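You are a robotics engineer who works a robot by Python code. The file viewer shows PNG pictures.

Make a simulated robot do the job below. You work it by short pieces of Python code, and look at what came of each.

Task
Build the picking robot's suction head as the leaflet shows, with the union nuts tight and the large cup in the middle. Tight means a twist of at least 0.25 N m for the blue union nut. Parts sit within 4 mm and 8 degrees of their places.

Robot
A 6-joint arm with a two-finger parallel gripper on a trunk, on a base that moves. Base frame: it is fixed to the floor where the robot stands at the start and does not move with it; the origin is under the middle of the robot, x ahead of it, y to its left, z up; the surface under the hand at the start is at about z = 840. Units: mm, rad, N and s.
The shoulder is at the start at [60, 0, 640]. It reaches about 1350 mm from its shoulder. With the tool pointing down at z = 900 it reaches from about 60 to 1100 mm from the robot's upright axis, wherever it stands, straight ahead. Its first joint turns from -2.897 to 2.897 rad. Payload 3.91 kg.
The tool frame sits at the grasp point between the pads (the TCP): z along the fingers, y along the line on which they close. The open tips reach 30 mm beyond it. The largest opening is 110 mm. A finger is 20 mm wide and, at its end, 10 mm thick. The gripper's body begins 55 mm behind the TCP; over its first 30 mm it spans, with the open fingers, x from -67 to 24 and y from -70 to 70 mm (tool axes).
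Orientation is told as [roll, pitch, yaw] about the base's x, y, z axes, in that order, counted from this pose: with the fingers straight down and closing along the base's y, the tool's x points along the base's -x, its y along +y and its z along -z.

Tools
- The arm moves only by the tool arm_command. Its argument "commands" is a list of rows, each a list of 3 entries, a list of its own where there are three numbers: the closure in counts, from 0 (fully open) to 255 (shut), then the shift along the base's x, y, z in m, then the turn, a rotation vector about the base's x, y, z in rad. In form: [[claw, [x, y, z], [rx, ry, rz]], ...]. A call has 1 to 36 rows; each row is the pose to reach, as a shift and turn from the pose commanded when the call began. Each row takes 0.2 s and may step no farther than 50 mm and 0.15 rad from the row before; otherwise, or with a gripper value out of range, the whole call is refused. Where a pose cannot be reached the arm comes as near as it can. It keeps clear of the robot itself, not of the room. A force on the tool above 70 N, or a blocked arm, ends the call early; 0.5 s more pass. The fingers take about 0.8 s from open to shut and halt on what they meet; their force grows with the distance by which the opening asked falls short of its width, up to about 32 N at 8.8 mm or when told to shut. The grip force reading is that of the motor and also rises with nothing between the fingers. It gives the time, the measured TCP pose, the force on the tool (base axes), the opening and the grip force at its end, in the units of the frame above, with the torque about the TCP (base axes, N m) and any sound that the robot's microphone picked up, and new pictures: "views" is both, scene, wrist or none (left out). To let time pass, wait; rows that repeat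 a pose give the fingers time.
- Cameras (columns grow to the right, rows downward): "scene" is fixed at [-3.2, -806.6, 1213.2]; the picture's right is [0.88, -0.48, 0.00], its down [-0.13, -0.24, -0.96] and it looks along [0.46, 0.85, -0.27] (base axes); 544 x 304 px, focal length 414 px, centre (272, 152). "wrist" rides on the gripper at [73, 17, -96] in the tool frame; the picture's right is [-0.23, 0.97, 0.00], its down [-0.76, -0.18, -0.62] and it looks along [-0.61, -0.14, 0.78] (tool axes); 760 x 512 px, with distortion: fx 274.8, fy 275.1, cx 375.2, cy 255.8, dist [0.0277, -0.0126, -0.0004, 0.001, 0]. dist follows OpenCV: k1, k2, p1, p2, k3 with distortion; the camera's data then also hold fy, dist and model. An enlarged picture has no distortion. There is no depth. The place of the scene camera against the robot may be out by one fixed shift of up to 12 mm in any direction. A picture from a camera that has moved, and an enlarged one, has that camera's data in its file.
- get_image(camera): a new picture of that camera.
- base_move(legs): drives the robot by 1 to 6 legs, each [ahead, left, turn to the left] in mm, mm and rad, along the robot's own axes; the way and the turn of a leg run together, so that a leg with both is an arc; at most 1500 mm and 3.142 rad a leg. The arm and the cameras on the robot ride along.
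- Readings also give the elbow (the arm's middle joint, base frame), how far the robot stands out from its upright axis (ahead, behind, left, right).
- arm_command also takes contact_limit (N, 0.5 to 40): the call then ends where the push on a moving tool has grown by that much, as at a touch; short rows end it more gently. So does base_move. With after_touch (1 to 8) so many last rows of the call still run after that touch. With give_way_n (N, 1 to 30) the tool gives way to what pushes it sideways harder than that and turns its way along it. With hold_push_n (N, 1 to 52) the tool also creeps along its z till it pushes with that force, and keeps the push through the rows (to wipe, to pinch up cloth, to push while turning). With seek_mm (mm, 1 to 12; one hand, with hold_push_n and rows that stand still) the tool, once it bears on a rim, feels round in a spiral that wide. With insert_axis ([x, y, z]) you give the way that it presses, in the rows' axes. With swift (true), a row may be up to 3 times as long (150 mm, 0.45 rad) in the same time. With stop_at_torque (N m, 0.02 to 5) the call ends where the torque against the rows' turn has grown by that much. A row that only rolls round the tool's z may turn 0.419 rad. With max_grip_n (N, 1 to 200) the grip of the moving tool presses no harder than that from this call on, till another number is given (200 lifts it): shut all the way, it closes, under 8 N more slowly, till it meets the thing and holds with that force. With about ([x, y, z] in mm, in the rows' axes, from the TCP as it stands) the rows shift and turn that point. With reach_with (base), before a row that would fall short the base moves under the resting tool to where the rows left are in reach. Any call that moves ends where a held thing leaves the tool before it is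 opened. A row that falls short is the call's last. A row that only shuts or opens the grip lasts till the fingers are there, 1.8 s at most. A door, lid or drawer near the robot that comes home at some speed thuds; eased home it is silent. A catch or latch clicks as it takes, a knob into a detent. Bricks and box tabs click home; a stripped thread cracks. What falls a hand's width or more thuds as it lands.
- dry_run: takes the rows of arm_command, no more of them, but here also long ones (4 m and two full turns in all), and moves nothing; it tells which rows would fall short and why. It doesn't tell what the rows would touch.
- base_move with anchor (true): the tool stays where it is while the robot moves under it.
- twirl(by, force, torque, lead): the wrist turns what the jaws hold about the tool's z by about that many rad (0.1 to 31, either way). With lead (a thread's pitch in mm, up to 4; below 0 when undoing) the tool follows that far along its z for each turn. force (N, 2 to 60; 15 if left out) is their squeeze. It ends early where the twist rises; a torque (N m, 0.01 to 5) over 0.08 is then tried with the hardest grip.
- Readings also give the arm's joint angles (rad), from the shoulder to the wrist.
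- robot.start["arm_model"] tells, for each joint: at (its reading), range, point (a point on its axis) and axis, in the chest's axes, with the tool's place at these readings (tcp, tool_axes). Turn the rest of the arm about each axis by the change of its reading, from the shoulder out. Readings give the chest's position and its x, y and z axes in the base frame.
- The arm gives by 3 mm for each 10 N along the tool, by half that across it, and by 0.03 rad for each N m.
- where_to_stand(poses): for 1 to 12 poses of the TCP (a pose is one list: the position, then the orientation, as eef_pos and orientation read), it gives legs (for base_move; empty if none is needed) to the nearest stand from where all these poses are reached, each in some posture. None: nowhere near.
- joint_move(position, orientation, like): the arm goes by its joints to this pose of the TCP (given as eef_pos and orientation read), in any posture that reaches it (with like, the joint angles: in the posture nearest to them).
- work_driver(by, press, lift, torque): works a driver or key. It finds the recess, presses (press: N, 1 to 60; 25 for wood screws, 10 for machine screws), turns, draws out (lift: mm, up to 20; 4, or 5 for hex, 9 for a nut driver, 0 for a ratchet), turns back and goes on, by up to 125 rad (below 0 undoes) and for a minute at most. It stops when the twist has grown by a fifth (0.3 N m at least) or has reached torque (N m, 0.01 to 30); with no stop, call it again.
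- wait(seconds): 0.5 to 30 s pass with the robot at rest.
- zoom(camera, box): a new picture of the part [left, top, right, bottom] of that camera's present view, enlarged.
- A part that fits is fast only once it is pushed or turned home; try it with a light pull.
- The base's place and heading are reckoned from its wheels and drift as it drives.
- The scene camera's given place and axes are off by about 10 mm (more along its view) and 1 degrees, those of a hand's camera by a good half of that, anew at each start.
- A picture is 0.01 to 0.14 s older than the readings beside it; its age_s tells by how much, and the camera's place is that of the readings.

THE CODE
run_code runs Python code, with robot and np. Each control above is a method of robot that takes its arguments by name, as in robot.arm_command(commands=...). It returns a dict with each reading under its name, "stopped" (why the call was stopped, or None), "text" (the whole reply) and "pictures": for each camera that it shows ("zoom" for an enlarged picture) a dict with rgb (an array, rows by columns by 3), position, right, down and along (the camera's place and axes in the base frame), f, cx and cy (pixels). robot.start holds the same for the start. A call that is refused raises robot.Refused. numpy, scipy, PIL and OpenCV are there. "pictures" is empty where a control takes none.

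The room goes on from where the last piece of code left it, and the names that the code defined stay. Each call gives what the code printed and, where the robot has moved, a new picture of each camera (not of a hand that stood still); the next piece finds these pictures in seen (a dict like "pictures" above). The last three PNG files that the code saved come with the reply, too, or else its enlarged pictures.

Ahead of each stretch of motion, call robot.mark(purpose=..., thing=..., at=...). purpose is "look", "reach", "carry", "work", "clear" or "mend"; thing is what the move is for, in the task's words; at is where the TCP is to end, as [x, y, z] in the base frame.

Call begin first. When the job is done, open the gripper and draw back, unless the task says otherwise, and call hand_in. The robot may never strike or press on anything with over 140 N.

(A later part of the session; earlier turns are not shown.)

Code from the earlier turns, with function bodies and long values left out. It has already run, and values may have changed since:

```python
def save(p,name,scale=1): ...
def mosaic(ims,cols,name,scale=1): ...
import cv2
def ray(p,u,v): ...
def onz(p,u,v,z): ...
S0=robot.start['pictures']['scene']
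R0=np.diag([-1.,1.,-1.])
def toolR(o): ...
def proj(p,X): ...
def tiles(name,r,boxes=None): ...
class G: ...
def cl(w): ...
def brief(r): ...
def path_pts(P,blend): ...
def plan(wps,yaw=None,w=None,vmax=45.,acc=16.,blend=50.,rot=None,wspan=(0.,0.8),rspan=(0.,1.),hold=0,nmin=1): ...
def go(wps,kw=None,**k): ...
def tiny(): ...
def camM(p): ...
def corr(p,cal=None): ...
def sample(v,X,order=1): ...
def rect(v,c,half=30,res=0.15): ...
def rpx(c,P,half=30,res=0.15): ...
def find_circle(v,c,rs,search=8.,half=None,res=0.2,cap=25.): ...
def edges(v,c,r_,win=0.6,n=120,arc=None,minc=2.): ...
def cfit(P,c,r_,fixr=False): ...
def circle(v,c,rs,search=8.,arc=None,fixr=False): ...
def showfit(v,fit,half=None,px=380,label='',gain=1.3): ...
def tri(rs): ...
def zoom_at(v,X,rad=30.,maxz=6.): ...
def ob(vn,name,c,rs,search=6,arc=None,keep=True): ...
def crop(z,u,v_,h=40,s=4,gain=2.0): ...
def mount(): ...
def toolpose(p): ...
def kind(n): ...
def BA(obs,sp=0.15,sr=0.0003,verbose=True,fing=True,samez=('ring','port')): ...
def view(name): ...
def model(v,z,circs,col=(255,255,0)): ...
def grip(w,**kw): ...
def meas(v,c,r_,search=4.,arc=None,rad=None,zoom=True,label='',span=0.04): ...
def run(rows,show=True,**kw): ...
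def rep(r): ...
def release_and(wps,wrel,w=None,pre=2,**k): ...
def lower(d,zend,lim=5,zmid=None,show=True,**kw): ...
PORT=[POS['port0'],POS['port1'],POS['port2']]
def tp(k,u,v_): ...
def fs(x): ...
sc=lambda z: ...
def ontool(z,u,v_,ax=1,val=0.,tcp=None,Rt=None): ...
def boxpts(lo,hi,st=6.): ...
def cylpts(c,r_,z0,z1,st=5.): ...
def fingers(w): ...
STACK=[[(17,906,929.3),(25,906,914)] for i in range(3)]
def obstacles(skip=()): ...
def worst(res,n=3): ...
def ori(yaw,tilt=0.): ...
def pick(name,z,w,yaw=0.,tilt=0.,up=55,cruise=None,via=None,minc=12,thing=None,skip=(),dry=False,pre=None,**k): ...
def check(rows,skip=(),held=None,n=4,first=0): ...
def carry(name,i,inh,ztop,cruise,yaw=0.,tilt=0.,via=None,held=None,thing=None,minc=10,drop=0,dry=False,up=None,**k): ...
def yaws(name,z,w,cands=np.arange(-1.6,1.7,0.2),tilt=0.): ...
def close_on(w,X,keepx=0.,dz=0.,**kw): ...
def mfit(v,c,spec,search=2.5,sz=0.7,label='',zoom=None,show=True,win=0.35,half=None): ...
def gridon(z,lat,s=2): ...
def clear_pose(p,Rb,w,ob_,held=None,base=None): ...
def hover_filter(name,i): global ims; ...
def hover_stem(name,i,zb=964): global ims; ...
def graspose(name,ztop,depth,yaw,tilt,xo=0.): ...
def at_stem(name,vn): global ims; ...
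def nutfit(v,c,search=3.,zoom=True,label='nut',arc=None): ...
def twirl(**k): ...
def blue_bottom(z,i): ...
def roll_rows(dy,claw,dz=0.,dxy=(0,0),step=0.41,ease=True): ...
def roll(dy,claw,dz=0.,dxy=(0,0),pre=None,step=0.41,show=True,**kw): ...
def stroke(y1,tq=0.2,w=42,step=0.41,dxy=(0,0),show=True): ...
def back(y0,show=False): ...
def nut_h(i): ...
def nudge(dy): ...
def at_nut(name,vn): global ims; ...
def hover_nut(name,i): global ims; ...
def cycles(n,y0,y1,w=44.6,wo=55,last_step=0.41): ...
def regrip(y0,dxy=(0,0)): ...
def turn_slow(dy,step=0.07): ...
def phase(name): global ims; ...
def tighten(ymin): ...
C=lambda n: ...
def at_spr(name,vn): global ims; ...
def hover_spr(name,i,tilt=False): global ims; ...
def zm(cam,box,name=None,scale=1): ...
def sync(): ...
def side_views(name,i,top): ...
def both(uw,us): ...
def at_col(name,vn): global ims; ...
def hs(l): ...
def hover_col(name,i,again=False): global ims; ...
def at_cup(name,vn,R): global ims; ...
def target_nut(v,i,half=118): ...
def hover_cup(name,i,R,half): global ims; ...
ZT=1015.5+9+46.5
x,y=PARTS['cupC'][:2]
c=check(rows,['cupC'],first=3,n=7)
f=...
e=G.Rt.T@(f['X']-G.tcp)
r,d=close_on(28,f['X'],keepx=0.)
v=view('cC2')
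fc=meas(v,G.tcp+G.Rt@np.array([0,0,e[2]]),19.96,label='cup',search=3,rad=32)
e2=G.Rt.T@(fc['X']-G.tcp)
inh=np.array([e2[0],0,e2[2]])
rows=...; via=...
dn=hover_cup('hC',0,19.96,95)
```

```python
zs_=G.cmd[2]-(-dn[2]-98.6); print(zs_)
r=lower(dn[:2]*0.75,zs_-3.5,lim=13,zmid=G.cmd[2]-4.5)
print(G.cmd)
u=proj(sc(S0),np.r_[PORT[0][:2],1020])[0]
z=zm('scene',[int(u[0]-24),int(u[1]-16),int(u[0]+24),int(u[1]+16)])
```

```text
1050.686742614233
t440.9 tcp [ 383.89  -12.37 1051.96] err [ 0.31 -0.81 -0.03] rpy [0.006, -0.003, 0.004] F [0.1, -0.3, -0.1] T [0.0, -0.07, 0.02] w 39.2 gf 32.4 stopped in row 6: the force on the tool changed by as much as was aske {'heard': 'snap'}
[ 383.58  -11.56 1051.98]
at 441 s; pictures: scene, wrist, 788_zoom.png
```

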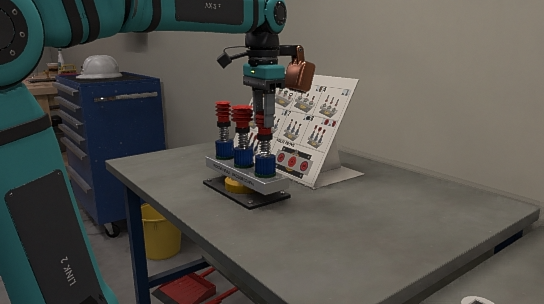

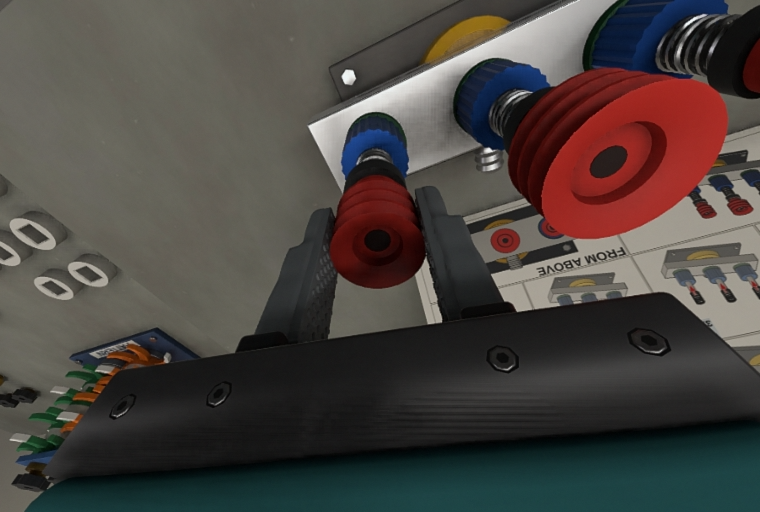

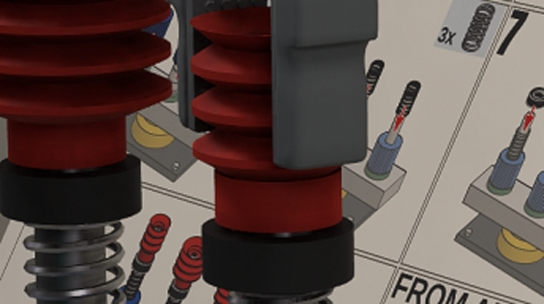

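```python
robot.mark(purpose='work',thing='small cup',at=(G.cmd+[0,0,1.8]).tolist())
r=run([[G.claw,[0,0,0.0018],[0,0,0]]])
z=zm('scene',[int(u[0]-24),int(u[1]-16),int(u[0]+24),int(u[1]+16)])
```

```text
t441.3 tcp [ 383.66  -12.31 1051.94] err [ 0.08 -0.75 -1.84] rpy [0.006, -0.002, 0.004] F [0.7, 0.8, -4.9] T [0.02, -0.03, 0.01] w 39.2 gf 31.9
at 441 s; pictures: scene, wrist, 792_zoom.png
```

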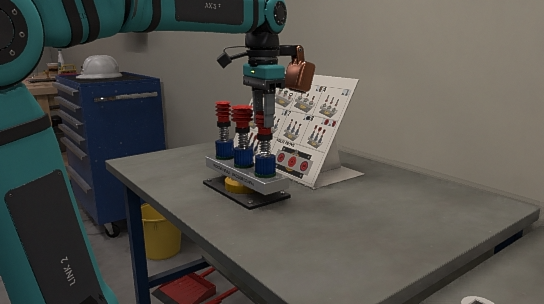

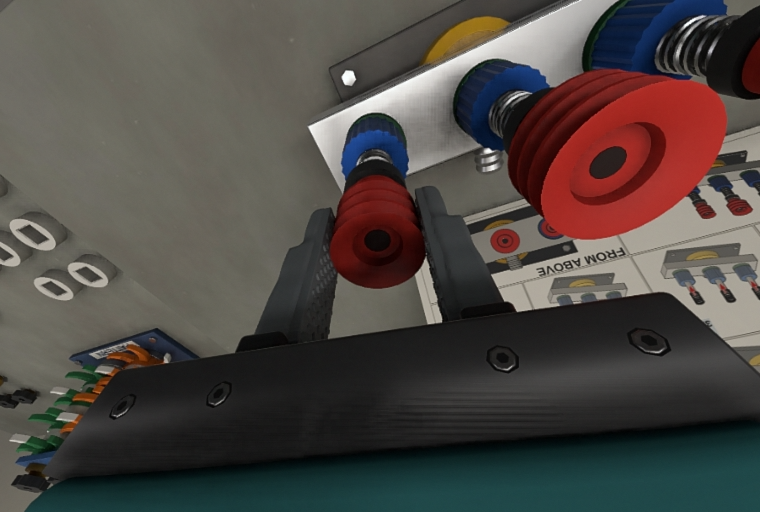

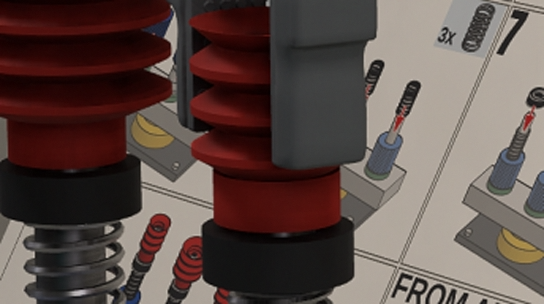

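```python
end=[320.,-50.,1200.]
robot.mark(purpose='clear',thing='small cup',at=end)
r=run([[cl(60),[0,0,-0.001],[0,0,0]]])
STACK[0].append((20,1002,1052))
rows=plan([np.r_[G.cmd[:2],1140],end],w=110,acc=12,vmax=45,blend=40,wspan=(.35,.9))
c=check(rows,['port0'],n=4); c2=check(rows,[],first=3,n=3)
if c>15 and c2>15: r=run(rows)
z1=zm('scene',[190,92,300,185]); z2=zm('scene',[250,65,365,195])
v=robot.get_image(camera='wrist')
cv2.imwrite('f1.png',cv2.resize(z1['rgb'],None,fx=2,fy=2,interpolation=cv2.INTER_CUBIC)[:,:,::-1])
cv2.imwrite('f2.png',cv2.resize(z2['rgb'],None,fx=2,fy=2,interpolation=cv2.INTER_CUBIC)[:,:,::-1])
```

```text
t442.5 tcp [ 383.99  -11.6  1053.67] err [ 0.41 -0.04  0.89] rpy [0.005, 0.001, 0.003] F [0.3, 0.0, -0.2] T [0.0, 0.0, -0.03] w 59.9 gf 0.1  
8 rows; clearance fing-port1 15 (row 0), body-port1 58 (row 0), lamp-port1 72 (row 0), cam-port1 103 (row 0)
8 rows; clearance fing-port0 37 (row 3), lamp-port0 109 (row 3), body-port0 120 (row 3)
at 443 s; pictures: scene, wrist, f1.png, f2.png
```

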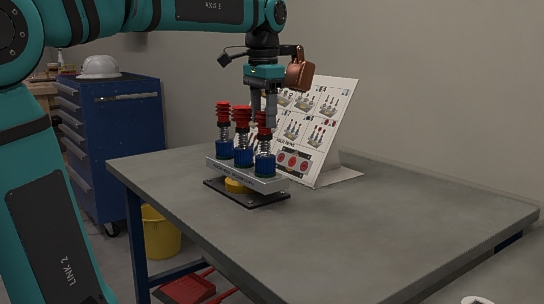

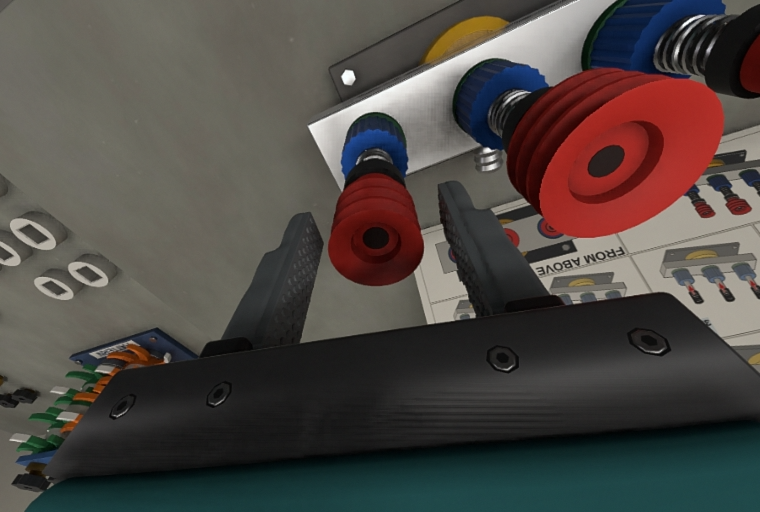

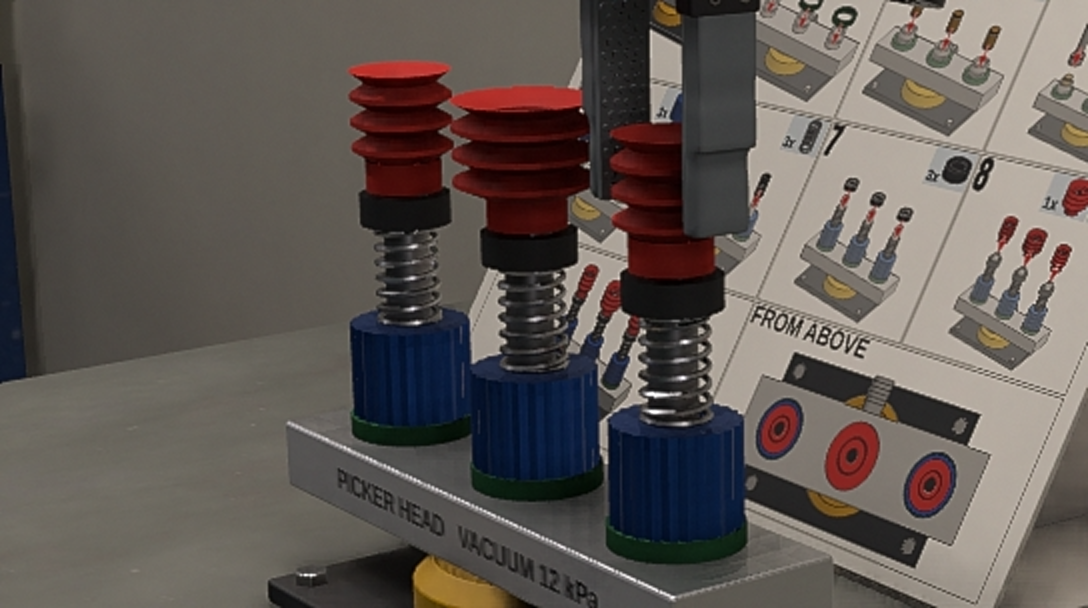

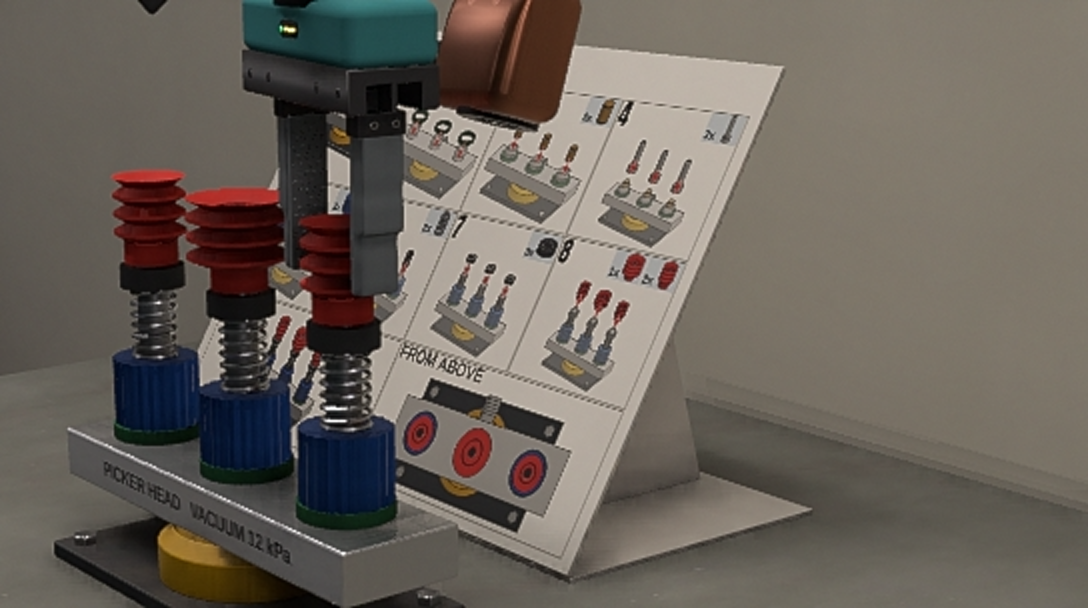

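```python
r=run(rows)
z1=zm('scene',[190,92,300,185]); 
ims=[]; v=view('final')
for i,R in ((0,19.96),(1,26.9),(2,19.96)):
    try:
        fc=meas(v,np.r_[PORT[i][:2],1050.5],R,label=f'cup{i}',search=4,rad=R+12)
    except Exception as ex: print(i,ex)
cv2.imwrite('f1.png',cv2.resize(z1['rgb'],None,fx=2,fy=2,interpolation=cv2.INTER_CUBIC)[:,:,::-1])
if ims: mosaic([hs(ims)],1,'a.png')
```

```text
t444.7 tcp [ 320.45  -51.74 1200.47] err [ 0.45 -1.74  0.47] rpy [0.008, -0.001, 0.002] F [-0.4, 0.6, -0.1] T [-0.03, 0.02, 0.01] w 109.9 gf 0.1  
cup0 at z guess [ 385.27  -13.56 1050.5 ] r 19.96 by size [ 385.29  -13.56 1050.46] n 118
cup1 at z guess [ 371.48   75.8  1050.5 ] r 26.91 by size [ 371.43   75.75 1050.6 ] n 83
cup2 at z guess [ 357.96  163.72 1050.5 ] r 19.94 by size [ 358.06  163.91 1050.28] n 118
at 445 s; pictures: scene, wrist, f1.png, a.png
```

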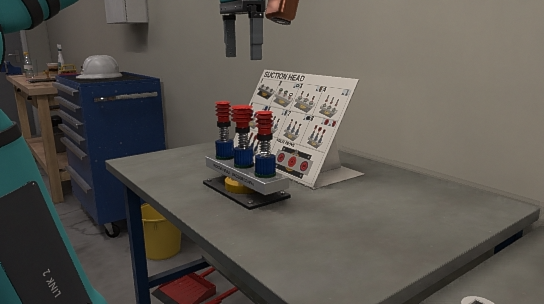

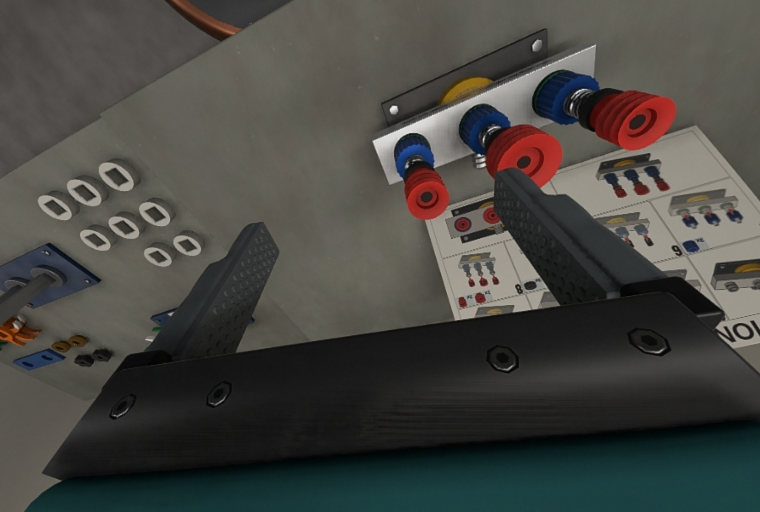

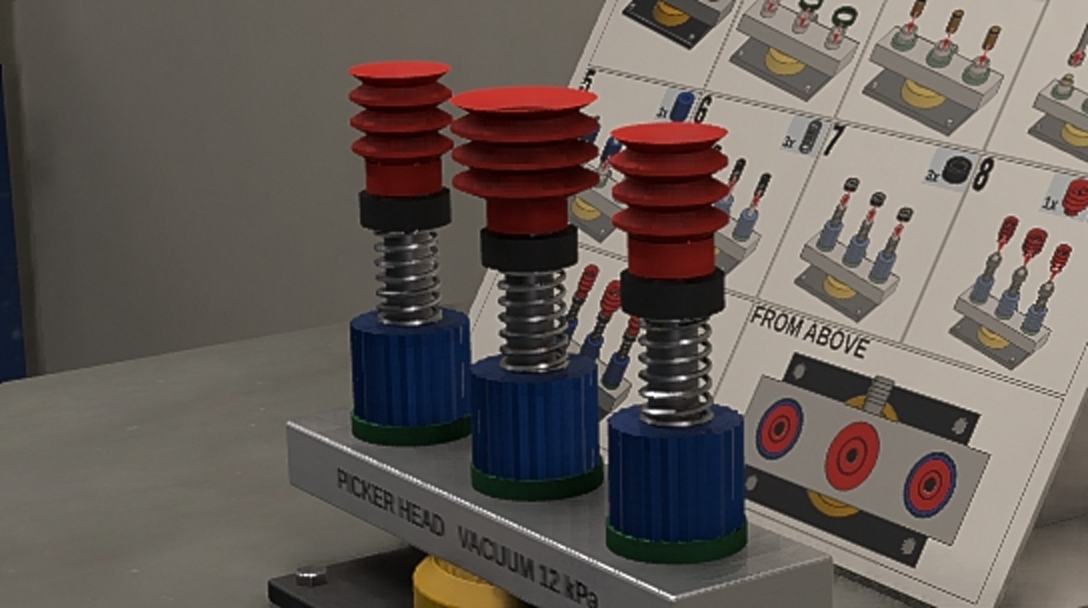

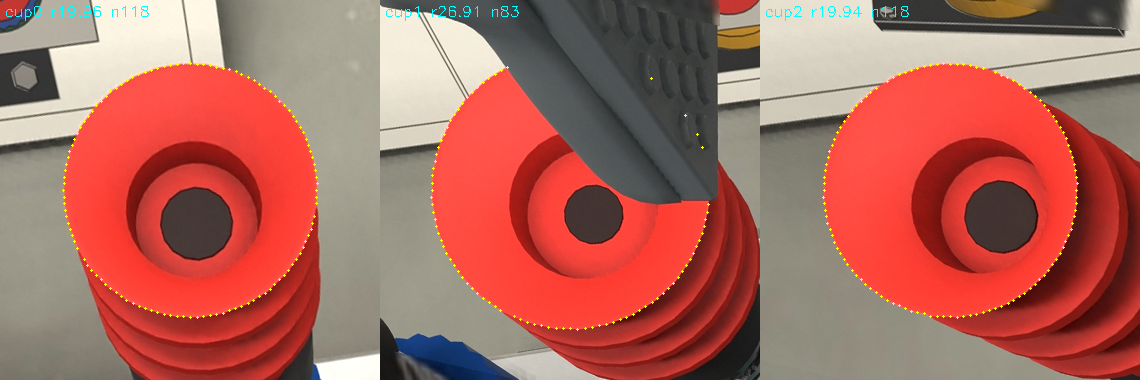

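Request:
hand_in()

```text
Handed in.
```

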